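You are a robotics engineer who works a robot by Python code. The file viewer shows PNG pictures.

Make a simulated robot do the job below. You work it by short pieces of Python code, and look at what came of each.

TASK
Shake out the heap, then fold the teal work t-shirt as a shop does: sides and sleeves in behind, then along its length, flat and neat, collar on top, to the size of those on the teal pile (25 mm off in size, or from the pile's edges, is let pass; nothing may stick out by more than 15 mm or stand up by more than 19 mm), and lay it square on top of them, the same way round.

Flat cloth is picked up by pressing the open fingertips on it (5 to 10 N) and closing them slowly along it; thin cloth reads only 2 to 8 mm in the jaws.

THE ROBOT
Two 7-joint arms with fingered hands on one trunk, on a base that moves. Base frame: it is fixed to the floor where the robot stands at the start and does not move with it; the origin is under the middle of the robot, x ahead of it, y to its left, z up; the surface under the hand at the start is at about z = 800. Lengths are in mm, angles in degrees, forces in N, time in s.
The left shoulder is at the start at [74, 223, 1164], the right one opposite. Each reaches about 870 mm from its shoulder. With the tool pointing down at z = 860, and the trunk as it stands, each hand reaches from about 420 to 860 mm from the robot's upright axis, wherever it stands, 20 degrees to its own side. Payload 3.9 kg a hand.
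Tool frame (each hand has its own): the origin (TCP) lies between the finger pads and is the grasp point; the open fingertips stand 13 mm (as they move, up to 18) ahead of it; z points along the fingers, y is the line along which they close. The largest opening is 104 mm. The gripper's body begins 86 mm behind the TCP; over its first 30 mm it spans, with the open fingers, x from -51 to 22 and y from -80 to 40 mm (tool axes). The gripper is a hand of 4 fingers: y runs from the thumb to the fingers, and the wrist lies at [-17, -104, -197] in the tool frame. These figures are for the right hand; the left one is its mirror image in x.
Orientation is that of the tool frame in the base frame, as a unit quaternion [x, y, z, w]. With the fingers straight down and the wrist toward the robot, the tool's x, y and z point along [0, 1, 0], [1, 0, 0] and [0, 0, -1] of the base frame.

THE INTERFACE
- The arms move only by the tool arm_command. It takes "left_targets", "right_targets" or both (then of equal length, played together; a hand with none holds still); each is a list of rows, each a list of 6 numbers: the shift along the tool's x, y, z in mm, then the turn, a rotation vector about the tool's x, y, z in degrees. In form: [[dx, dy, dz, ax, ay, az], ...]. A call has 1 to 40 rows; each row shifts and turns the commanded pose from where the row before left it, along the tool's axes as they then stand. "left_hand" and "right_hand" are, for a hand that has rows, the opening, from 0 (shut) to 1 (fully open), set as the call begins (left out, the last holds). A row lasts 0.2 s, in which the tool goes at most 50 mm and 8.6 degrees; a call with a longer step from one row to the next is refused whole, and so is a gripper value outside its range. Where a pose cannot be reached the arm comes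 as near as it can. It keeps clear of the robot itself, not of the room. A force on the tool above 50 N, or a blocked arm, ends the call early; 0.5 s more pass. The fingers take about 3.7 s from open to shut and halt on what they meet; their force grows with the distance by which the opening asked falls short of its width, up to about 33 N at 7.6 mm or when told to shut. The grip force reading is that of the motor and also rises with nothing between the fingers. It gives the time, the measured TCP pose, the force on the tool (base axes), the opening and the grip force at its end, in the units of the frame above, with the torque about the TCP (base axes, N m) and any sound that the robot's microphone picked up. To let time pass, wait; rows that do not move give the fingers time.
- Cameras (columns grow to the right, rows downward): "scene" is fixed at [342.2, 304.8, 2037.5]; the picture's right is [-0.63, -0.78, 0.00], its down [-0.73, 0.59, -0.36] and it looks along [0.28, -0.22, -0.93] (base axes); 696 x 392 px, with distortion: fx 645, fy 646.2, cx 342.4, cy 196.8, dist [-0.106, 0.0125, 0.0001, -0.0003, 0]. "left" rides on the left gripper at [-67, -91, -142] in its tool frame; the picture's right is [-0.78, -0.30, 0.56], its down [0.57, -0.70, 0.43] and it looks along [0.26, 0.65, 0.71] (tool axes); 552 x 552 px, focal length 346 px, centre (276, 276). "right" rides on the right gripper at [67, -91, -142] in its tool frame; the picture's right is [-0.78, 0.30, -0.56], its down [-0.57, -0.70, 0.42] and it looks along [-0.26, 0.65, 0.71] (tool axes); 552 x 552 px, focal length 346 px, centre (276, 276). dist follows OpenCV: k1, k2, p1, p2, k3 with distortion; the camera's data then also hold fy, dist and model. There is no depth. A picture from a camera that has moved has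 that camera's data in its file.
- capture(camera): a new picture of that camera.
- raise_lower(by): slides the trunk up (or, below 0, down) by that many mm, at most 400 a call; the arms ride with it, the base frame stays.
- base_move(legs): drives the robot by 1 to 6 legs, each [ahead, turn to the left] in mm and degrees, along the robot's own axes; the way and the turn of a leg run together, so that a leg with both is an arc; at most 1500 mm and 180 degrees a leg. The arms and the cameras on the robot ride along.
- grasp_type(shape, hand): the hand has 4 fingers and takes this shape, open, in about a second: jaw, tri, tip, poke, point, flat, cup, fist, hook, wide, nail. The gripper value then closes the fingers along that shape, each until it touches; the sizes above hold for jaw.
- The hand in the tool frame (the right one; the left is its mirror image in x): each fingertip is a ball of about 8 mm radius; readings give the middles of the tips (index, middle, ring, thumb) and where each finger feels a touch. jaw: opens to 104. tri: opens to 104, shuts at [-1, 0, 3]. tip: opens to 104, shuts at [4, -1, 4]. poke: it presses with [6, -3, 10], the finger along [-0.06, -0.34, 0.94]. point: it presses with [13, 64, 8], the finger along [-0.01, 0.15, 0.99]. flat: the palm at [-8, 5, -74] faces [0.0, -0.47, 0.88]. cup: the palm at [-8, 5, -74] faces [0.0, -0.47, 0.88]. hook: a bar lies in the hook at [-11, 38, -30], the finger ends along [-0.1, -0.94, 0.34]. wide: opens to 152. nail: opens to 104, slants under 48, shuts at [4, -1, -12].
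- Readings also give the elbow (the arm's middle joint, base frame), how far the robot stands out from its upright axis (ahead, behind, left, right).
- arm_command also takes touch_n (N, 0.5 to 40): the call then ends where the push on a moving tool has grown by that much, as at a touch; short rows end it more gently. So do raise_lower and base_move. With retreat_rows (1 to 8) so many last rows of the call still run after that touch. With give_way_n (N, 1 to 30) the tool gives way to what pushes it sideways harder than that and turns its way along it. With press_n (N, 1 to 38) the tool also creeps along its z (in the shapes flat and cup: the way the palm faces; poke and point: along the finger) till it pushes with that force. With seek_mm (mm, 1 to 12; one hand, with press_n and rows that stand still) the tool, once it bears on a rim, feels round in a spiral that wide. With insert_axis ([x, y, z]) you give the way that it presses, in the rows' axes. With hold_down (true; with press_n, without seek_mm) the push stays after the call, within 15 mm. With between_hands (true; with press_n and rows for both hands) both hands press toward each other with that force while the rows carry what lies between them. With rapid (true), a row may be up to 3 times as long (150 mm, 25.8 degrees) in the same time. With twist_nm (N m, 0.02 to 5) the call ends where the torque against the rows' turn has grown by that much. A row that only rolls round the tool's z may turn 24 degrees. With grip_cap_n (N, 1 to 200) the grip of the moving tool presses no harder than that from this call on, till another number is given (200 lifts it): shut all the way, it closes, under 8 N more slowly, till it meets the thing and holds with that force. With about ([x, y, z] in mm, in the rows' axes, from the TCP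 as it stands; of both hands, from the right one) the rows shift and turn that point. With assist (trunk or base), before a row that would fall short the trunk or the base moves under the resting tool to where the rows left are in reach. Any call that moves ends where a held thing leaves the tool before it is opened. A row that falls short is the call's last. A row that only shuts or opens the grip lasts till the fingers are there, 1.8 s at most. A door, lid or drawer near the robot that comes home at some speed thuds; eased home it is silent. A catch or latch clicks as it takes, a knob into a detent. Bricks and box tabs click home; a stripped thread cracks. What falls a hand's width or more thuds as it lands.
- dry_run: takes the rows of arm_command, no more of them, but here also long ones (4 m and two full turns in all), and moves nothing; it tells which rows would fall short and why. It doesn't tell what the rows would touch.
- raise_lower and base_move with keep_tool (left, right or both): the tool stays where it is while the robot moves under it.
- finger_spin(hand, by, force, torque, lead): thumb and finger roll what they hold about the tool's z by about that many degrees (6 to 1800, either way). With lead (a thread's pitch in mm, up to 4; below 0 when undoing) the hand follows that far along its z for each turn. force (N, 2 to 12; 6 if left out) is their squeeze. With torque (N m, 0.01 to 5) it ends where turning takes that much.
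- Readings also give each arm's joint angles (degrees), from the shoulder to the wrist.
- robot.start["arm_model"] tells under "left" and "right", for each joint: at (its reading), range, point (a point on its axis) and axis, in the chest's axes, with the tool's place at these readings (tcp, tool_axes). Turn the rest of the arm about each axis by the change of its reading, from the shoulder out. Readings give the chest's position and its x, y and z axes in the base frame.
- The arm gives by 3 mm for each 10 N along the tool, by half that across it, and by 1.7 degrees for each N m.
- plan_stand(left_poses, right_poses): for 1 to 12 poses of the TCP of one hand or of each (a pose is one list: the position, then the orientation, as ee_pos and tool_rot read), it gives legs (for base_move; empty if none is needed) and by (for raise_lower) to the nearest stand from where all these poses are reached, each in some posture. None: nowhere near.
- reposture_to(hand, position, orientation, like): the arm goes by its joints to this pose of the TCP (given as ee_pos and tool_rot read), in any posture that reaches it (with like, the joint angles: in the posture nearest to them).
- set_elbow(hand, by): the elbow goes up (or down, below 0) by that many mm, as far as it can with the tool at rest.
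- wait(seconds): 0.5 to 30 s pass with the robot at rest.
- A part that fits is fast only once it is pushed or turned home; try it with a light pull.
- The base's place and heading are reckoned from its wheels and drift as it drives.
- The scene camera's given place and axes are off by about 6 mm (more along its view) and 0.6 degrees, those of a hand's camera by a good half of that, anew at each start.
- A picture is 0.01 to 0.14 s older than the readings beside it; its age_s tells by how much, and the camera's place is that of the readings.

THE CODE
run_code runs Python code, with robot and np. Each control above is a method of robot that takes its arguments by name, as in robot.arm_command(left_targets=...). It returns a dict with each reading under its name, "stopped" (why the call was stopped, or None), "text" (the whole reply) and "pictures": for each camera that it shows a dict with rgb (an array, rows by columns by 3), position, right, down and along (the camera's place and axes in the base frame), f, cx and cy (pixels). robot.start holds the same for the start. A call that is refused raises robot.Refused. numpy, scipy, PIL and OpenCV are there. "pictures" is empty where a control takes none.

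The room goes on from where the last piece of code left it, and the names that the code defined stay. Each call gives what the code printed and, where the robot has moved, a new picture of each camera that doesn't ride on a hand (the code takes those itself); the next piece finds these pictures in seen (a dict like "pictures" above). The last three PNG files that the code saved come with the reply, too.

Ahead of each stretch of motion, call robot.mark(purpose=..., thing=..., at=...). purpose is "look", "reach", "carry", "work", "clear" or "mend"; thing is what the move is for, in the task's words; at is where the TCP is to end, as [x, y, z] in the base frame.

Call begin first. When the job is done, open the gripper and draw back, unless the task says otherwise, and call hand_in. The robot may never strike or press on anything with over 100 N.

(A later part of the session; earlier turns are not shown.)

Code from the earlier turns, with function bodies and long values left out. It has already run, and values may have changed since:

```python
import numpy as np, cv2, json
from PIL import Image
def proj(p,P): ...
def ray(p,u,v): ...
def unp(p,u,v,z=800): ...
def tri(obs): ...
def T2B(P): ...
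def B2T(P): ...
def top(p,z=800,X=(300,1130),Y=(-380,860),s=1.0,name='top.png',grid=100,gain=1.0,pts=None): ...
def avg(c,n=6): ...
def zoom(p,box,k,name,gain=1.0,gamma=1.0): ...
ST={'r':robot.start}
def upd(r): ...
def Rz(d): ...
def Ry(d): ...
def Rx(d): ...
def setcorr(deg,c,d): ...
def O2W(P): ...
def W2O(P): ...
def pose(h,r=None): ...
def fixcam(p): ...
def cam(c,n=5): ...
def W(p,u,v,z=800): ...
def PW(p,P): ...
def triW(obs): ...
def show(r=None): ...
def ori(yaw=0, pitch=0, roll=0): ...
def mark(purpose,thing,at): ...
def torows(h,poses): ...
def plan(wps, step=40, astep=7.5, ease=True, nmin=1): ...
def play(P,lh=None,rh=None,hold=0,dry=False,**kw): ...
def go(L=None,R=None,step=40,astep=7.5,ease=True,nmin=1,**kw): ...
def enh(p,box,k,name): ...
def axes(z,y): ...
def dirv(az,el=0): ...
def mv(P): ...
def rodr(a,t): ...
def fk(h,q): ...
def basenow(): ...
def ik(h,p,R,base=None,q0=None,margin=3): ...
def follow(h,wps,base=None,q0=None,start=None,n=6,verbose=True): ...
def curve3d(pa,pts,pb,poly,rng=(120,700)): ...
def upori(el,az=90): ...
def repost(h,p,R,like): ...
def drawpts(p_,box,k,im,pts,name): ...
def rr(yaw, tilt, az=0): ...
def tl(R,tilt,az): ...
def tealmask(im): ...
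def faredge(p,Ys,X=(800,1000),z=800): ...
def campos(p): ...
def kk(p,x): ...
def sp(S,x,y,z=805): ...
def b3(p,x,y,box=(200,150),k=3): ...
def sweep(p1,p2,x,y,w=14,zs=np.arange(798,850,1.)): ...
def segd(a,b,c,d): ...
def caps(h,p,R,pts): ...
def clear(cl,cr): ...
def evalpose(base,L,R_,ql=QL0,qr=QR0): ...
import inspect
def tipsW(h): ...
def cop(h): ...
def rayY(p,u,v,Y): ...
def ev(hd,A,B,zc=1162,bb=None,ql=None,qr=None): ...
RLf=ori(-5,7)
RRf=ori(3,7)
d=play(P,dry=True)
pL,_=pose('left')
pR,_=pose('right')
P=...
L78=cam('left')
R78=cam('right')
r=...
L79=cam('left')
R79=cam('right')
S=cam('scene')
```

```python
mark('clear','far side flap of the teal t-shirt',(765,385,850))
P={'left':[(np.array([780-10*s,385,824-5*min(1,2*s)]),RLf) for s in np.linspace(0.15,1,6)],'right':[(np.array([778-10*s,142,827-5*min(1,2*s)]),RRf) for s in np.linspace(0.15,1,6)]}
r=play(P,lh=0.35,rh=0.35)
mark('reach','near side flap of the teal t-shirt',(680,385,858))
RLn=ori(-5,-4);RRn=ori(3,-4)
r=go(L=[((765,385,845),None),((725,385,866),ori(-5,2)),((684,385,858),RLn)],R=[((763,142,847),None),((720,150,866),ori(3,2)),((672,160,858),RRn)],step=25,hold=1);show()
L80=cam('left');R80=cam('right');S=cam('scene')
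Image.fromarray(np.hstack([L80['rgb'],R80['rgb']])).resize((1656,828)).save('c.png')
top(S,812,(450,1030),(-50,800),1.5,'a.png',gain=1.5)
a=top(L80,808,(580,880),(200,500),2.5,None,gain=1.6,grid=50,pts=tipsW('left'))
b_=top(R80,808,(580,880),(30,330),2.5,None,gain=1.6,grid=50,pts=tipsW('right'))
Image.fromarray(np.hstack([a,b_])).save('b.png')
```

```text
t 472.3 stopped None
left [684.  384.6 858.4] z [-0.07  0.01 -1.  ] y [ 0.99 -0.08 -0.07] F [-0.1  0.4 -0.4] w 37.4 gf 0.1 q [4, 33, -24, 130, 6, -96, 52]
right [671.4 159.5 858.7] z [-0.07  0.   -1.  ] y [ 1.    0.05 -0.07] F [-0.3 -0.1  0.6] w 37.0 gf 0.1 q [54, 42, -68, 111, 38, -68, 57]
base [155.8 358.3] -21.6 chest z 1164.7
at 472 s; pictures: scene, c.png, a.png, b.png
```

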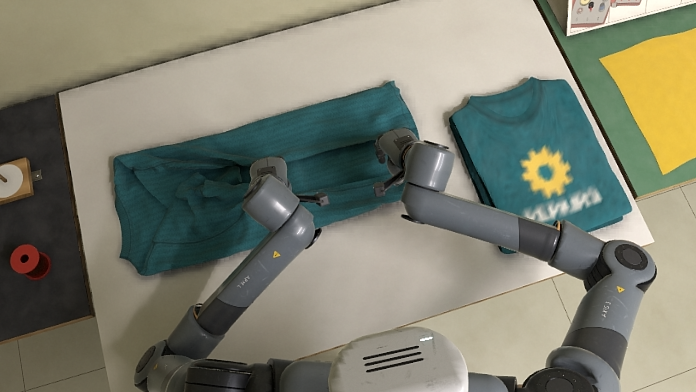

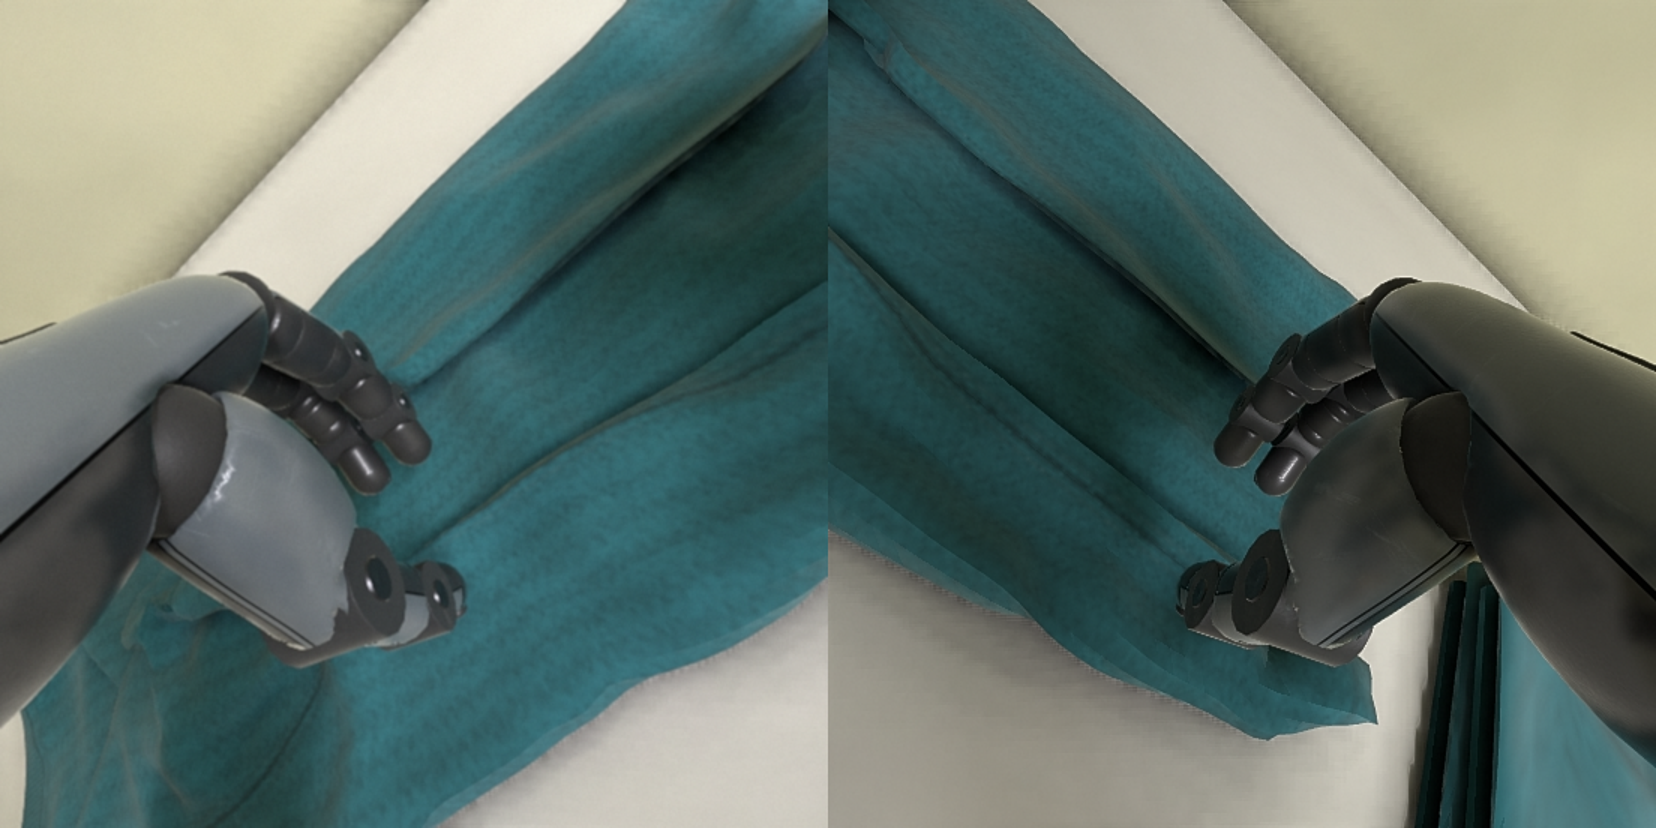

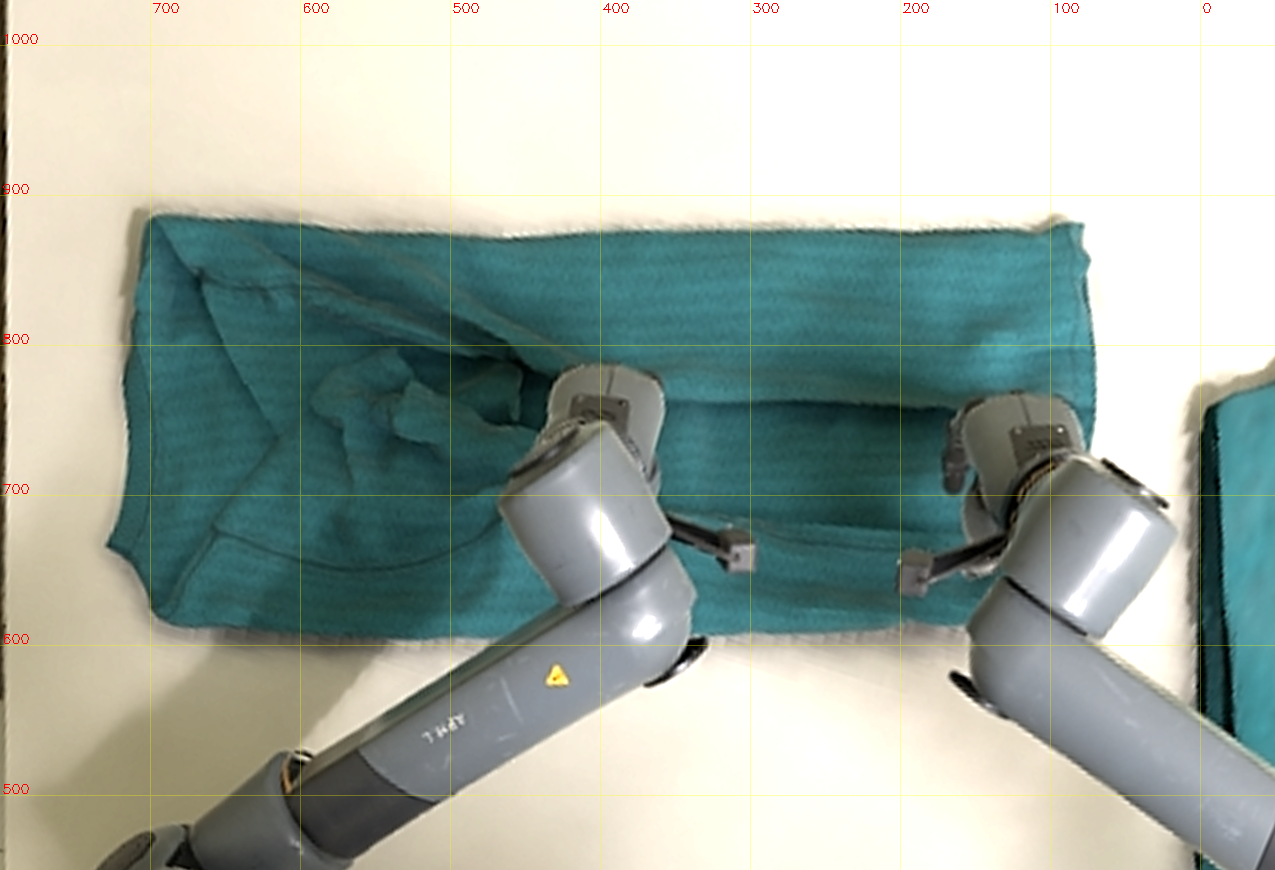

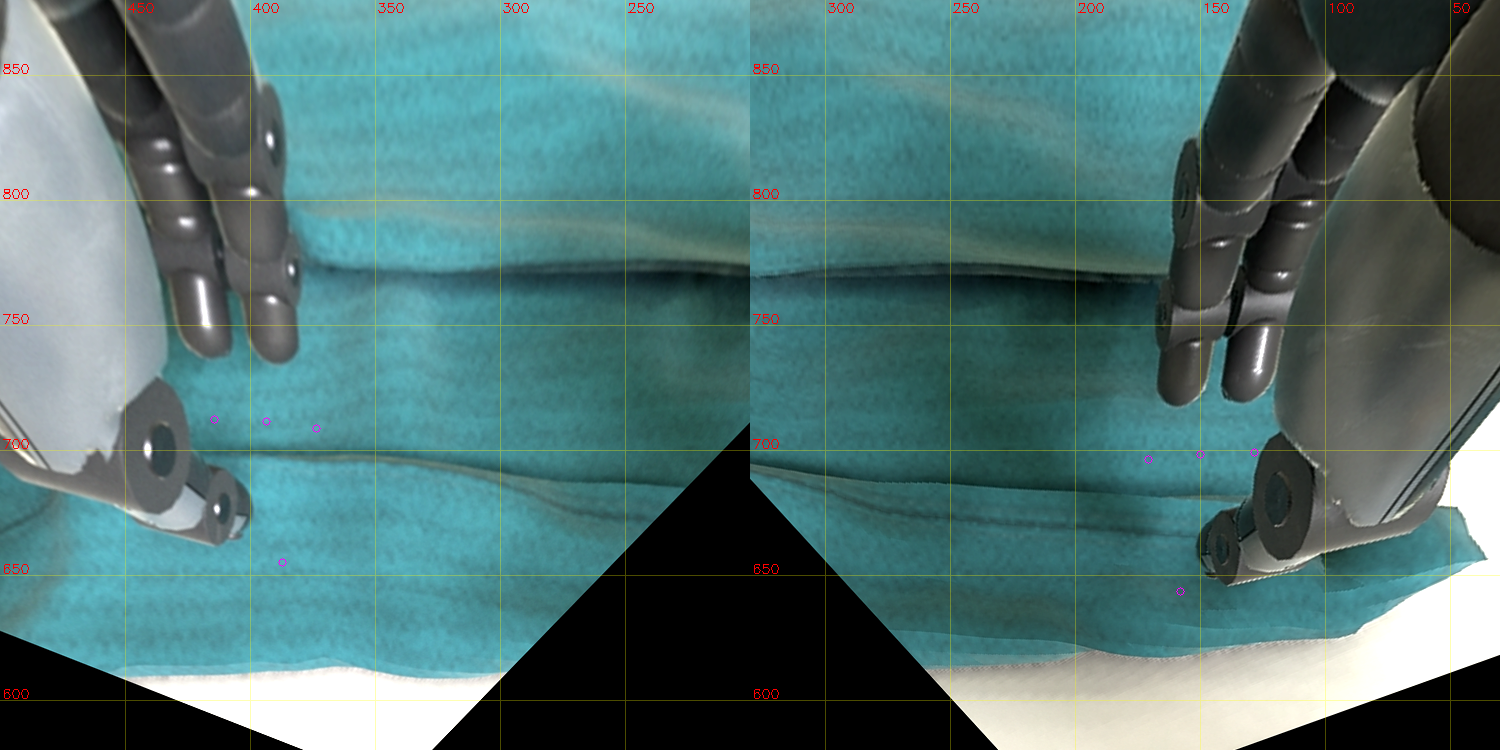

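```python
mark('work','near side flap of the teal t-shirt',(730,385,824))
r=go(L=[((685,385,830),RLn),((685,385,815.5),RLn)],R=[((671,160,832),RRn),((671,160,818.5),RRn)],step=15,touch_n=6,hold=1);show()
pL,_=pose('left');pR,_=pose('right')
P={'left':[(pL-dirv(-5)*10*s+[0,0,-0.5*s],RLn) for s in np.linspace(0.1,1,7)],'right':[(pR-dirv(3)*10*s+[0,0,-0.5*s],RRn) for s in np.linspace(0.1,1,7)]}
r=play(P,lh=0,rh=0,hold=3);show()
print(r['left_fingertips'],r['right_fingertips'])
L81=cam('left');R81=cam('right')
Image.fromarray(np.hstack([L81['rgb'],R81['rgb']])).resize((1656,828)).save('c.png')
```

```text
t 474.5 stopped None
left [684.8 385.  815.6] z [-0.07  0.01 -1.  ] y [ 0.99 -0.09 -0.07] F [-0.1  0.2 -0.2] w 37.4 gf 0.2 q [1, 32, -27, 125, 3, -88, 53]
right [670.7 159.8 818.1] z [-0.07 -0.01 -1.  ] y [ 1.    0.05 -0.07] F [ 0.1 -0.1  0.3] w 37.0 gf 0.0 q [51, 40, -70, 107, 34, -65, 57]
base [155.8 358.3] -21.6 chest z 1164.7
t 477.0 stopped None
left [674.9 386.1 815.5] z [-0.08  0.   -1.  ] y [ 0.99 -0.09 -0.08] F [ 0.3 -0.1  1.5] w 0.0 gf 33.4 q [-1, 32, -27, 127, 3, -89, 53]
right [661.1 159.6 817.9] z [-0.07 -0.01 -1.  ] y [ 1.    0.05 -0.07] F [0.1 0.3 0.4] w 0.0 gf 32.5 q [51, 42, -71, 109, 33, -65, 58]
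base [155.8 358.3] -21.6 chest z 1163.8
[[-6.8, 1.9, 4.1], [10.6, 1.8, 5.6], [29.3, -0.3, 0.9], [0.9, -9.6, 3.9]] [[6.7, 3.0, 3.4], [-11.6, 3.5, 4.8], [-29.5, -0.5, 0.5], [-1.5, -5.7, 3.6]]
at 477 s; pictures: scene, c.png
```

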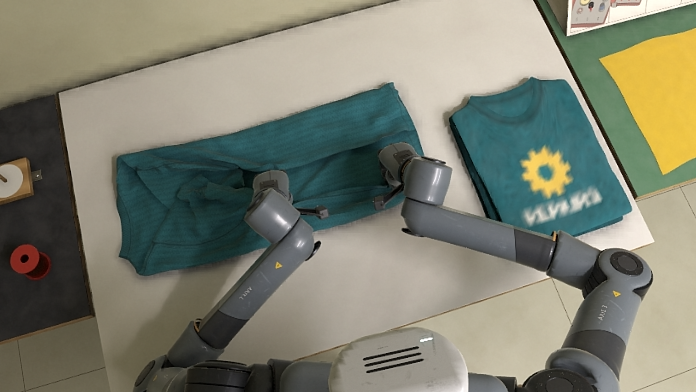

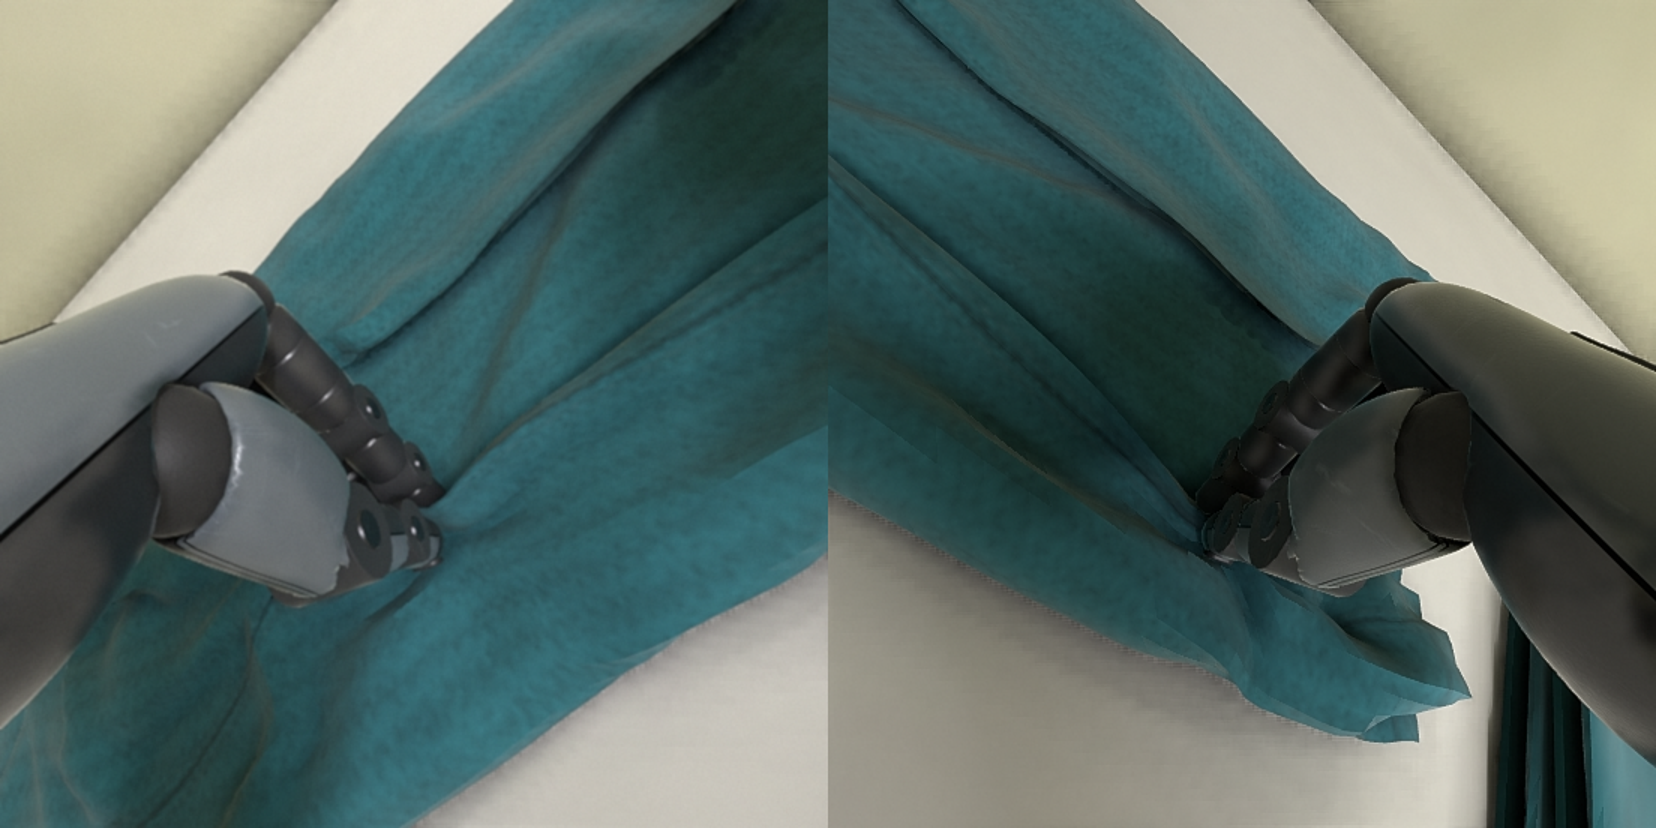

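```python
r=go(L=[((682,386,828),None),((700,386,832),None)],R=[((668,160,831),None),((686,160,834),None)],step=10,hold=1);show()
print(r['left_fingertips'],r['right_fingertips'])
L82=cam('left');R82=cam('right');S=cam('scene')
Image.fromarray(np.hstack([L82['rgb'],R82['rgb']])).resize((1656,828)).save('c.png')
top(S,812,(450,1030),(-50,800),1.5,'a.png',gain=1.5)
```

```text
t 478.6 stopped None
left [700.  385.5 831.9] z [-0.08  0.   -1.  ] y [ 0.99 -0.09 -0.08] F [-0.2  0.3 -0.4] w 0.0 gf 33.1 q [4, 32, -24, 125, 7, -90, 51]
right [686.1 159.2 834. ] z [-0.07 -0.01 -1.  ] y [ 1.    0.05 -0.07] F [-0.2  0.2  0.4] w 0.0 gf 32.7 q [54, 40, -70, 105, 37, -66, 56]
base [155.8 358.3] -21.6 chest z 1163.8
[[-6.8, 1.9, 4.1], [10.6, 1.8, 5.6], [29.3, -0.3, 0.9], [0.1, -8.6, 3.0]] [[6.7, 3.0, 3.4], [-11.6, 3.5, 4.8], [-29.5, -0.5, 0.5], [-1.5, -5.7, 3.6]]
at 479 s; pictures: scene, c.png, a.png
```

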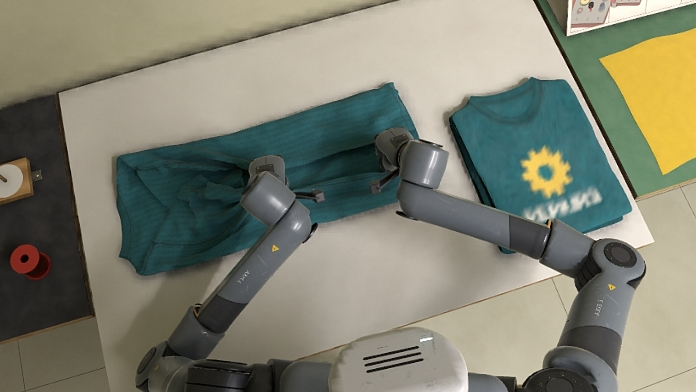

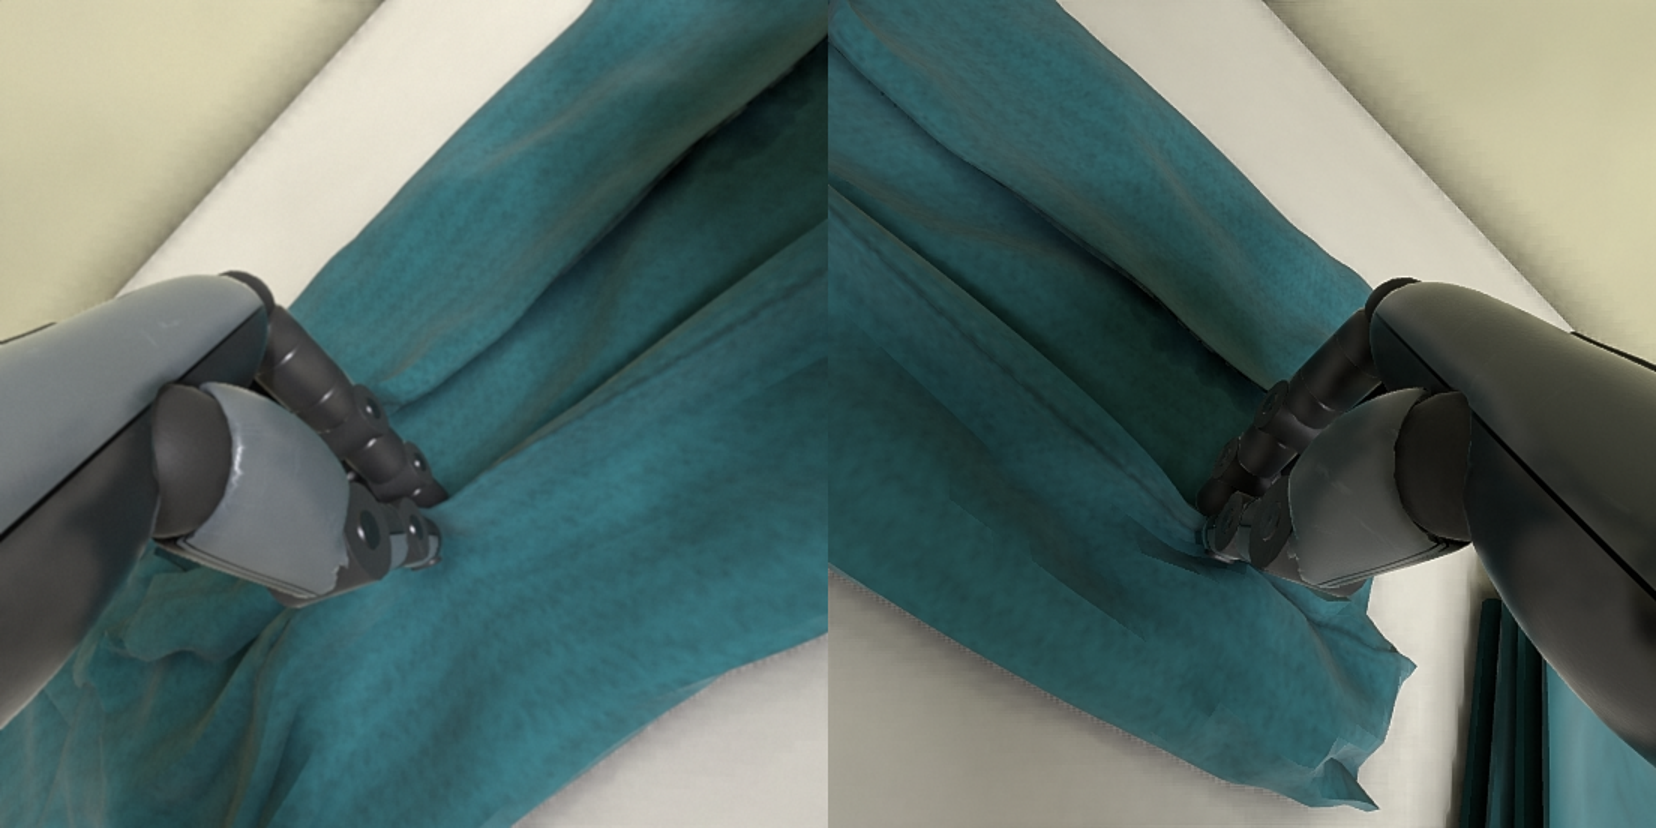

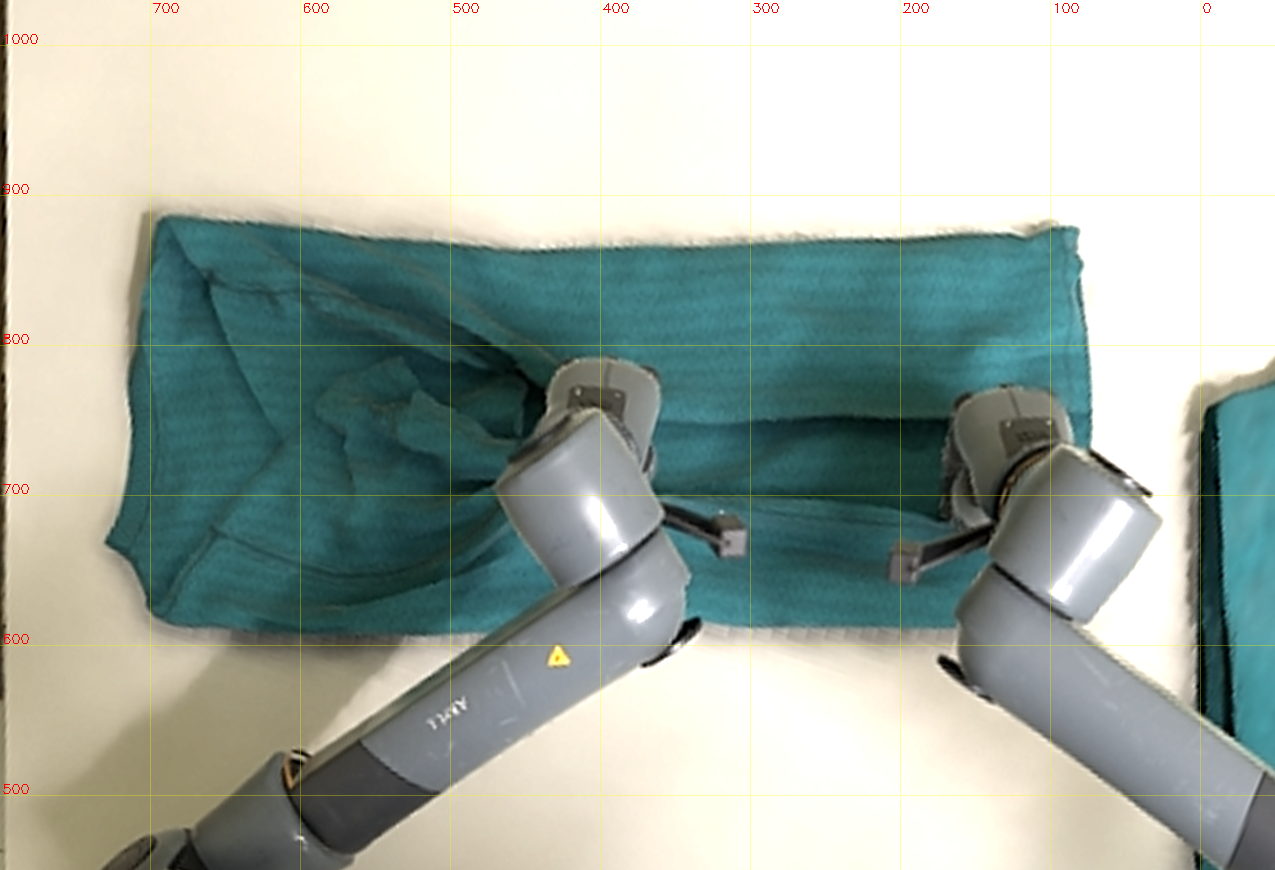

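```python
r=go(L=[((712,386,826),None),((713,386,819),None)],R=[((703,160,829),None),((704,160,822),None)],step=10)
mark('clear','near side flap of the teal t-shirt',(725,386,860))
P={'left':[(np.array([713+8*s,386,819.]),RLn) for s in np.linspace(0.15,1,6)],'right':[(np.array([704+8*s,160,822.]),RRn) for s in np.linspace(0.15,1,6)]}
r=play(P,lh=0.33,rh=0.33)
mark('reach','sleeves of the teal t-shirt',(720,600,920))
P=plan({'left':[((724,390,850),None),((715,480,905),ori(-15,2)),((700,600,925),ori(-25,6))],'right':[((714,163,853),None),((705,260,905),ori(15,3)),((690,380,925),ori(35,6))]},step=32)
d=play(P,dry=True)
if 'every row' in d['text']:
    r=play(P,hold=1);show()
L83=cam('left');R83=cam('right');S=cam('scene')
Image.fromarray(np.hstack([L83['rgb'],R83['rgb']])).resize((1656,828)).save('c.png')
top(S,812,(450,1030),(-50,800),1.5,'a.png',gain=1.5)
```

```text
every row is in reach
left fingertips at the last pose, as now bent (base frame): [[898.0, 293.0, 924.0], [913.0, 307.0, 924.0], [927.0, 322.0, 928.0], [869.0, 336.0, 920.0]]
right fingertips at the last pose, as now bent (base frame): [[824.0, 130.0, 923.0], [828.0, 110.0, 923.0], [833.0, 90.0, 926.0], [776.0, 109.0, 919.0]]
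t 484.5 stopped None
left [698.5 600.1 925.2] z [ 0.09 -0.05 -0.99] y [ 0.9  -0.42  0.1 ] F [-0.3  0.3 -0.3] w 34.2 gf 0.1 q [-24, 39, 27, 138, 50, -75, 5]
right [690.2 380.2 924.5] z [ 0.09  0.05 -0.99] y [0.82 0.57 0.1 ] F [-0.2 -0.3  0.4] w 36.3 gf 0.0 q [67, 20, -72, 102, 42, -59, 42]
base [155.8 358.3] -21.6 chest z 1164.9
at 485 s; pictures: scene, c.png, a.png
```

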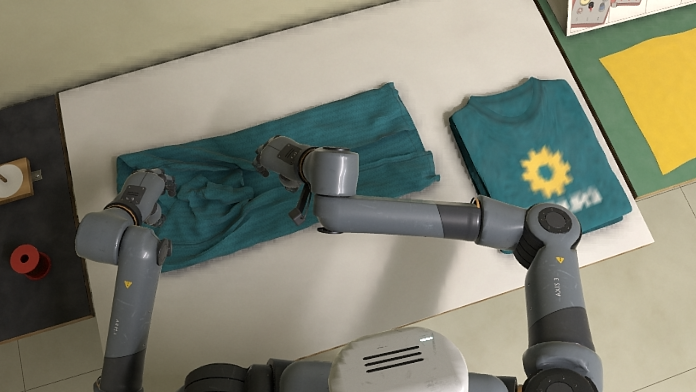

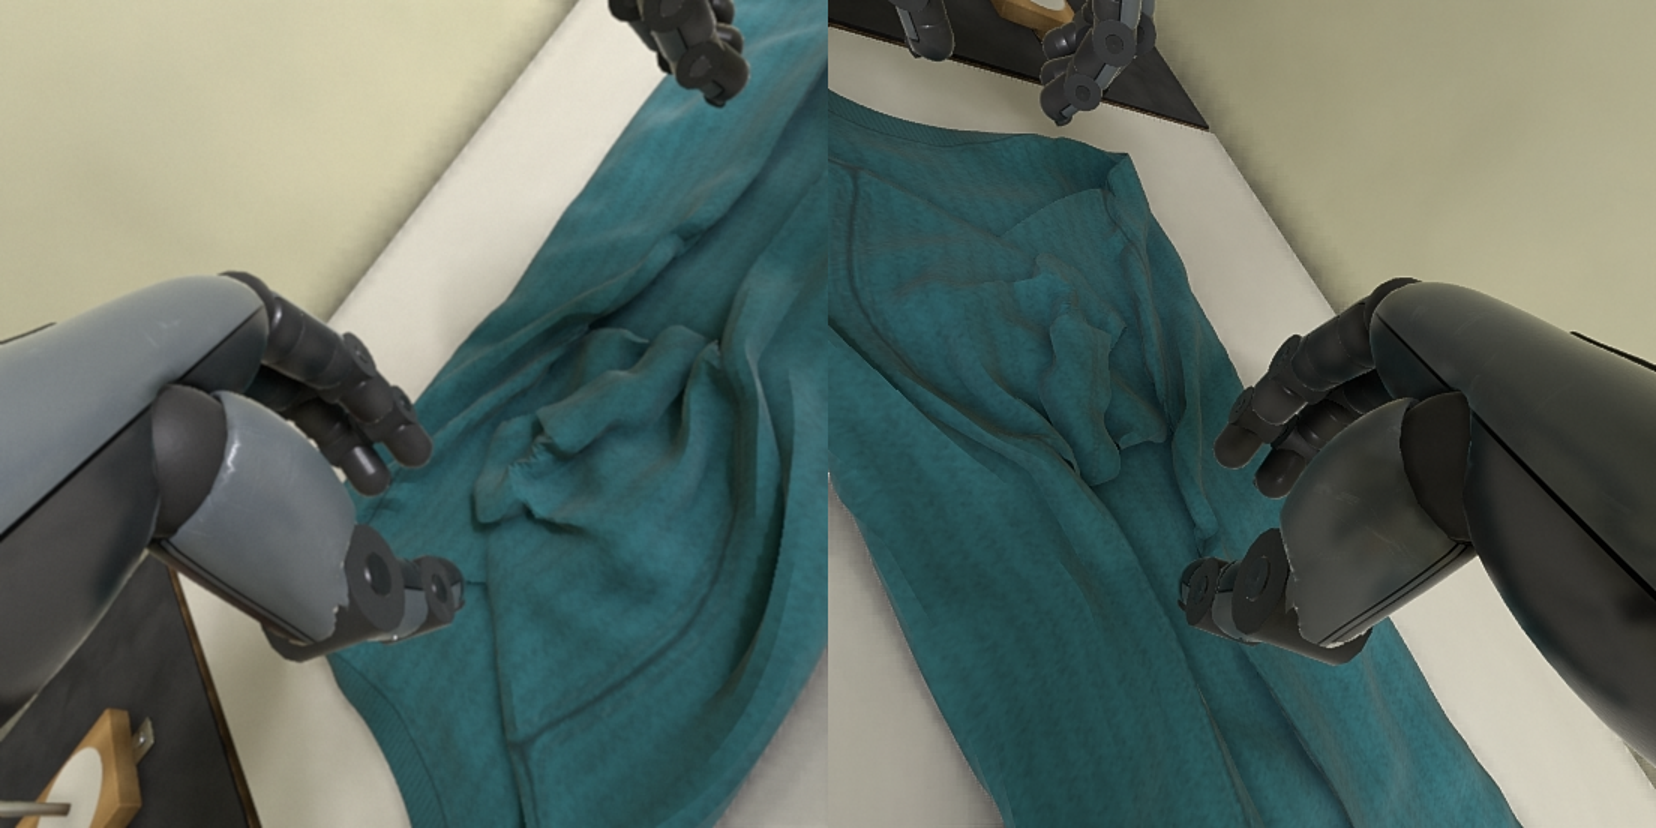

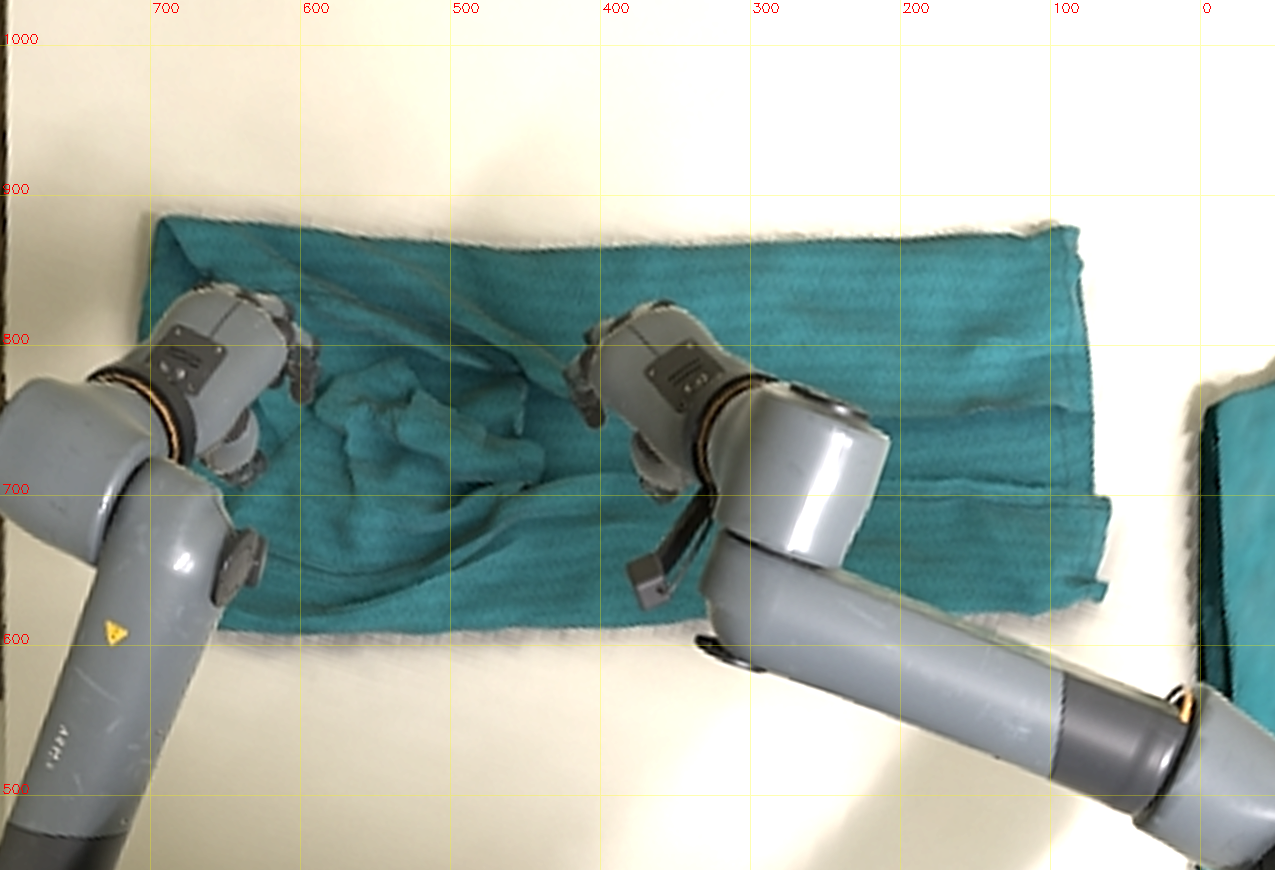

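```python
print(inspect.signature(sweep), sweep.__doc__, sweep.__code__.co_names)
enh(L83,(280,180,552,520),3.2,'a.png');enh(R83,(0,90,290,380),3.6,'b.png')
a=top(L83,822,(600,900),(400,730),2.3,None,gain=1.8,grid=50)
b_=top(R83,822,(600,900),(400,730),2.3,None,gain=1.8,grid=50)
Image.fromarray(np.hstack([a,b_])).save('c.png')
```

```text
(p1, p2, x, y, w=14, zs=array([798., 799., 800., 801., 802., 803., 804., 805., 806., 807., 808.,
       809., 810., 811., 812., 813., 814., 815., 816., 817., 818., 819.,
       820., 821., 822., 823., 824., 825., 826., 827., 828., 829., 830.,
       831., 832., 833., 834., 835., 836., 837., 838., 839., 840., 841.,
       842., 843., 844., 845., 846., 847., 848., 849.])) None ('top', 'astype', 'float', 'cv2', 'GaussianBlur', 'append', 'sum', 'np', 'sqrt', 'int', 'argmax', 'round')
at 485 s; pictures: a.png, b.png, c.png
```

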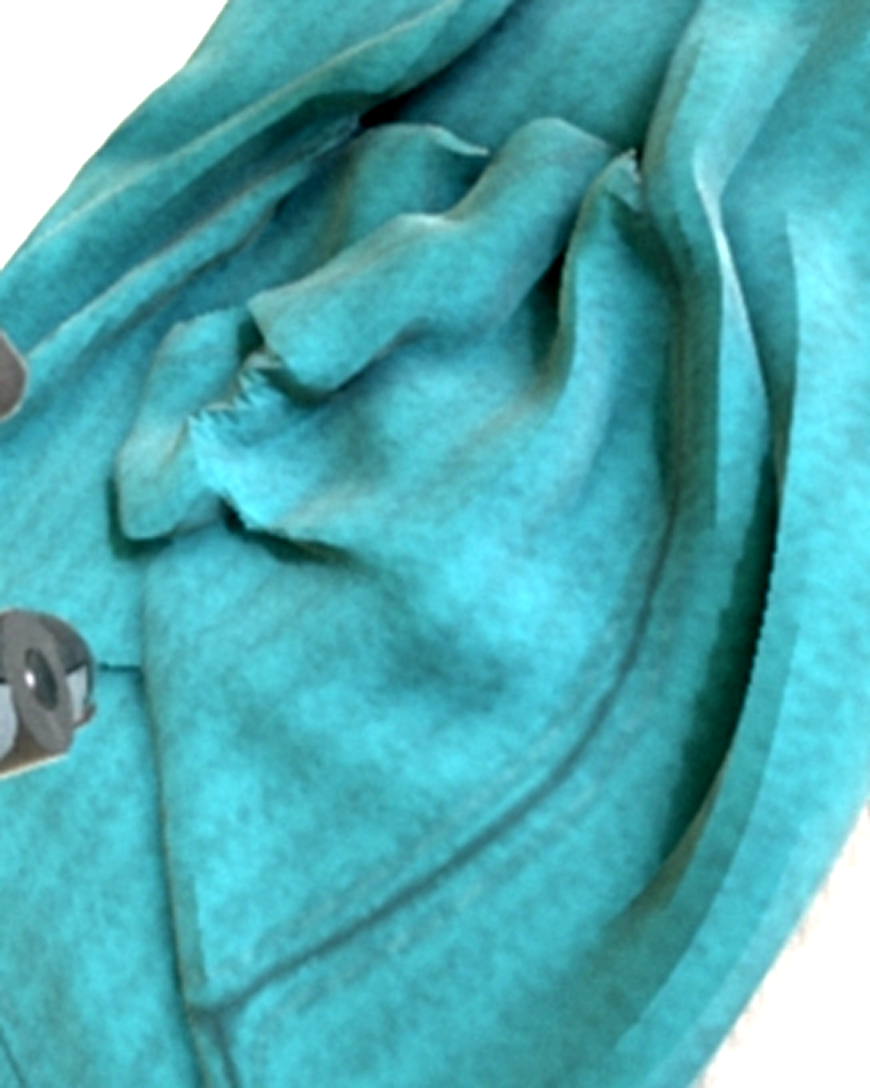

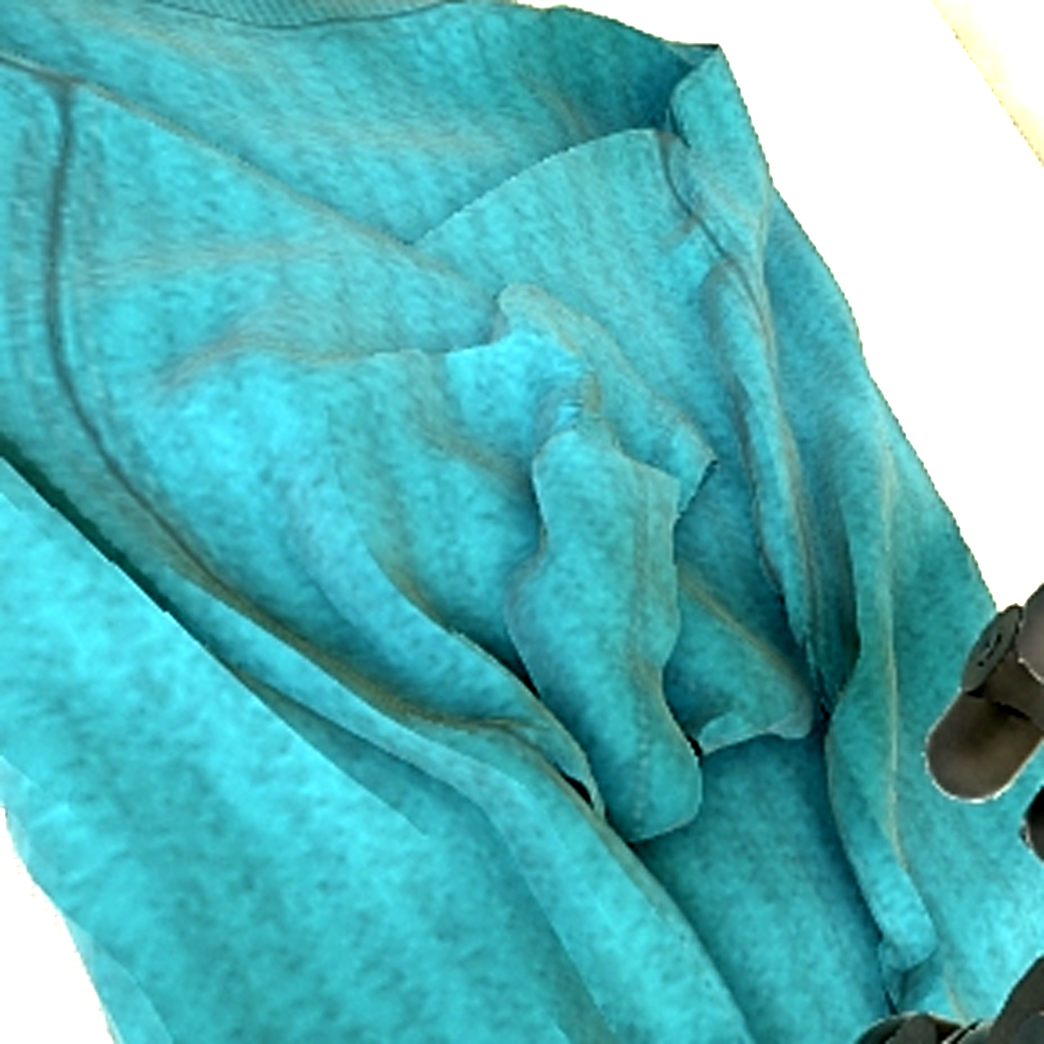

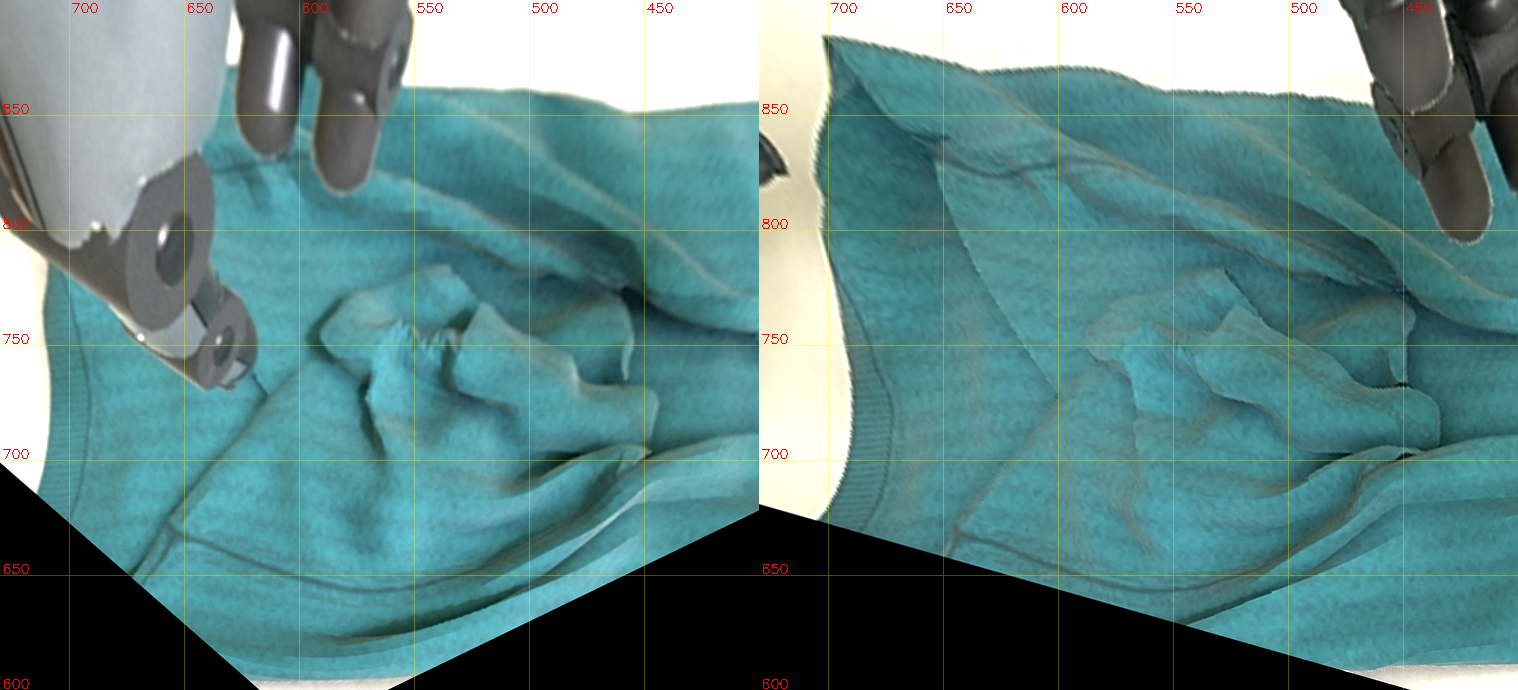

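```python
from scipy import ndimage as ndi
def hmap(p1,p2,X,Y,zs,s=1.0,w=7,off=(0,0)):
    C=[]
    for z in zs:
        ims=[]
        for k,p in enumerate((p1,p2)):
            xs=np.arange(X[1],X[0],-1/s)+(off[0] if k else 0);ys=np.arange(Y[1],Y[0],-1/s)+(off[1] if k else 0)
            XX,YY=np.meshgrid(xs,ys,indexing='ij')
            uv=proj(p,T2B(np.stack([XX,YY,np.full_like(XX,z)],-1))).astype(np.float32)
            g=np.log(p['rgb'].astype(np.float32)[...,1:].mean(-1)+5)
            im=cv2.remap(g,uv[...,0],uv[...,1],cv2.INTER_CUBIC,borderValue=0)
            im=cv2.GaussianBlur(im,(0,0),0.8*s)-cv2.GaussianBlur(im,(0,0),3*s)
            im=im/np.sqrt(cv2.GaussianBlur(im*im,(0,0),4*s)+1e-5)
            ims.append(im)
        C.append(cv2.GaussianBlur(ims[0]*ims[1],(0,0),w*s))
    C=np.array(C);i=C.argmax(0);return np.array(zs)[i],C.max(0)
def showh(H,Cf,X,Y,name,lo=800,hi=850,k=3,th=0.25,step=25,s=1.0):
    im=cv2.applyColorMap(np.clip((H-lo)/(hi-lo)*255,0,255).astype(np.uint8),cv2.COLORMAP_TURBO)[...,::-1].copy()
    im[Cf<th]=60
    im=cv2.resize(im,None,fx=k,fy=k,interpolation=cv2.INTER_NEAREST)
    for x in range(int(np.ceil(X[0]/step+.5))*step,X[1],step):
        for y in range(int(np.ceil(Y[0]/step+.5))*step,Y[1],step):
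            r_,c_=int((X[1]-x)*s),int((Y[1]-y)*s)
            if Cf[r_,c_]>=th: cv2.putText(im,str(int(H[r_,c_]-800)),(int(c_*k)-8,int(r_*k)+4),0,0.42,(255,255,255),1)
    for x in range(int(np.ceil(X[0]/50))*50,X[1],50): cv2.putText(im,str(x),(0,int((X[1]-x)*s*k)+4),0,0.45,(255,0,255),1)
    for y in range(int(np.ceil(Y[0]/50))*50,Y[1],50): cv2.putText(im,str(y),(int((Y[1]-y)*s*k)-12,12),0,0.45,(255,0,255),1)
    Image.fromarray(im).save(name)
X_,Y_=(600,900),(330,730)
best=[]
for ox in (-3,-2,-1,0,1,2,3):
    H,Cf=hmap(L83,R83,X_,Y_,np.arange(796,850,1.0),off=(ox,0),w=5);best.append((round(float(Cf[80:250,100:280].mean()),3),ox))
print(best)
H,Cf=hmap(L83,R83,X_,Y_,np.arange(796,850,0.7),off=(max(best)[1],0),w=5);showh(H,Cf,X_,Y_,'a.png')
```

```text
[(0.401, -3), (0.465, -2), (0.518, -1), (0.517, 0), (0.466, 1), (0.409, 2), (0.368, 3)]
at 485 s; pictures: a.png
```

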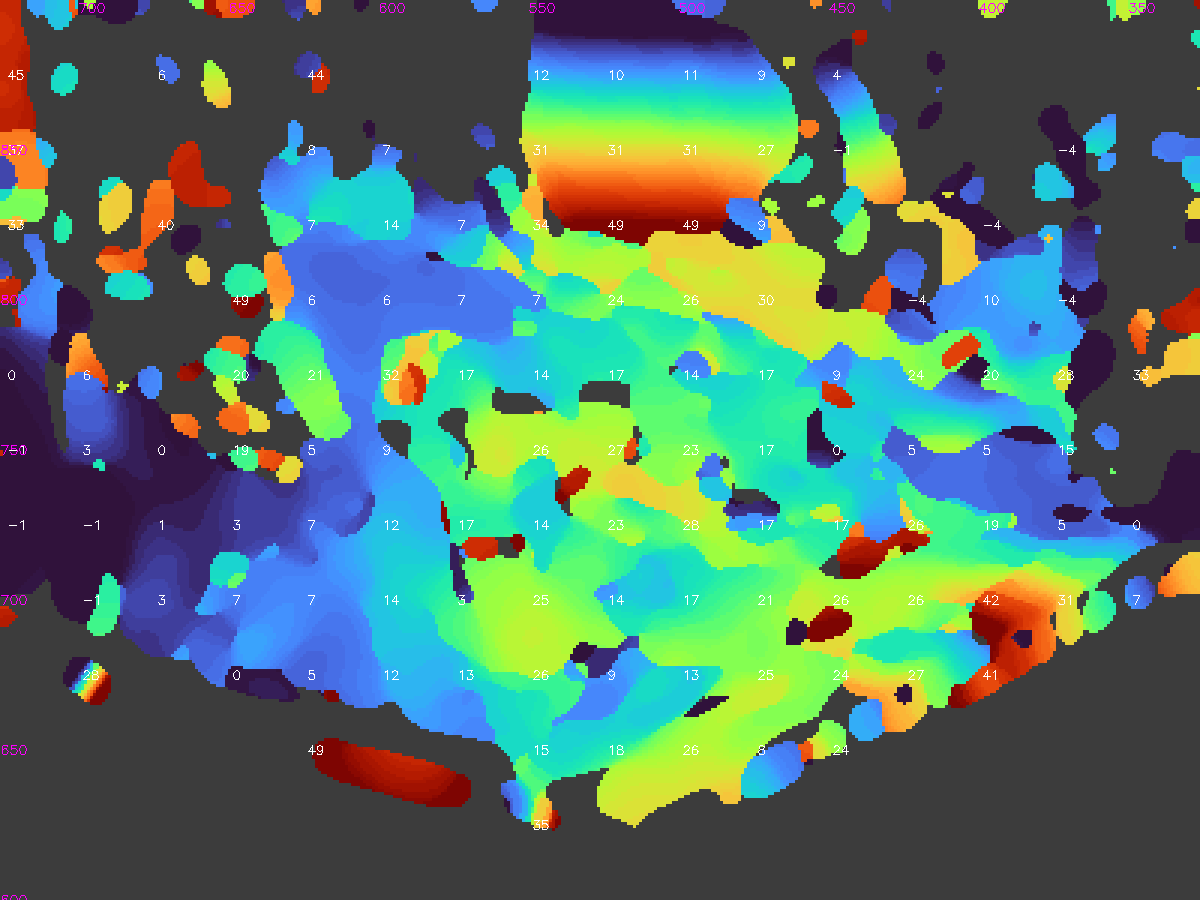

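```python
b=basenow();ql0=np.array(ST['r']['left_joint angles']);qr0=np.array(ST['r']['right_joint angles'])
for zc in (1164,1240):
  for P_,R_,nm in [((762,562,821),ori(-20,-4),'pinchA'),((660,570,930),ori(-30,-15),'apex'),((560,570,822),ori(-30,-15),'open -30,-15'),((560,570,822),ori(-45,-20),'open -45,-20'),((560,570,818),tl(ori(-45,5),15,-135),'open -45 tl'),((560,570,818),ori(-70,0),'open -70'),((560,570,818),ori(-30,5),'repinch'),((820,540,825),ori(-25,-10),'layA')]:
    q,e,pts=ik('left',np.array(P_,float),R_,(b[0],b[1],b[2],zc),ql0);print(zc,'L',nm,round(e),q.round().astype(int))
  for P_,R_,nm in [((715,520,820),ori(28,6),'pinchB'),((665,505,825),ori(28,10),'layB'),((560,540,822),ori(20,0),'openA'),((600,540,822),ori(20,5),'openA2')]:
    q,e,pts=ik('right',np.array(P_,float),R_,(b[0],b[1],b[2],zc),qr0);print(zc,'R',nm,round(e),q.round().astype(int))
```

```text
1164 L pinchA 0 [ -9  43   5 117  37 -72  15]
1164 L apex 0 [-16  53  21 138  60 -95  15]
1164 L open -30,-15 8 [  -9  -20   25  141    0 -109  -41]
1164 L open -45,-20 4 [ -17   -2   16  141   16 -112  -36]
1164 L open -45 tl 0 [-45  27  26 140  74 -70 -26]
1164 L open -70 0 [-50  50  24 141  79 -61 -42]
1164 L repinch 27 [-63  62   5 141  12 -26  40]
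1164 L layA 0 [  8  48  -4 102  45 -76  11]
1164 R pinchB 0 [ 67 -12 -82  63  29 -50  55]
1164 R layB 0 [ 60  -2 -84  82  16 -56  63]
1164 R openA 0 [ 60  -9 -89  90  20 -77  75]
1164 R openA2 0 [ 60  -9 -88  85  16 -71  74]
1240 L pinchA 0 [-10  37   0 109  31 -63  11]
1240 L apex 0 [-20  48  12 134  49 -86  11]
1240 L open -30,-15 0 [-40  33   1 137  28 -71   4]
1240 L open -45,-20 0 [-36  41   1 136  38 -75  -6]
1240 L open -45 tl 0 [-43  27  18 130  71 -62 -33]
1240 L open -70 0 [-42  37  13 132  68 -64 -51]
1240 L repinch 0 [-52  19   5 138  32 -47 -15]
1240 L layA 0 [  7  42  -7  94  40 -68   7]
1240 R pinchB 0 [ 60 -18 -87  48  24 -40  55]
1240 R layB 0 [ 52  -6 -88  70   8 -47  64]
1240 R openA 0 [ 52 -11 -95  80  14 -68  76]
1240 R openA2 0 [ 52 -12 -94  74   9 -62  76]
at 485 s; pictures: none, as the robot has not moved
```

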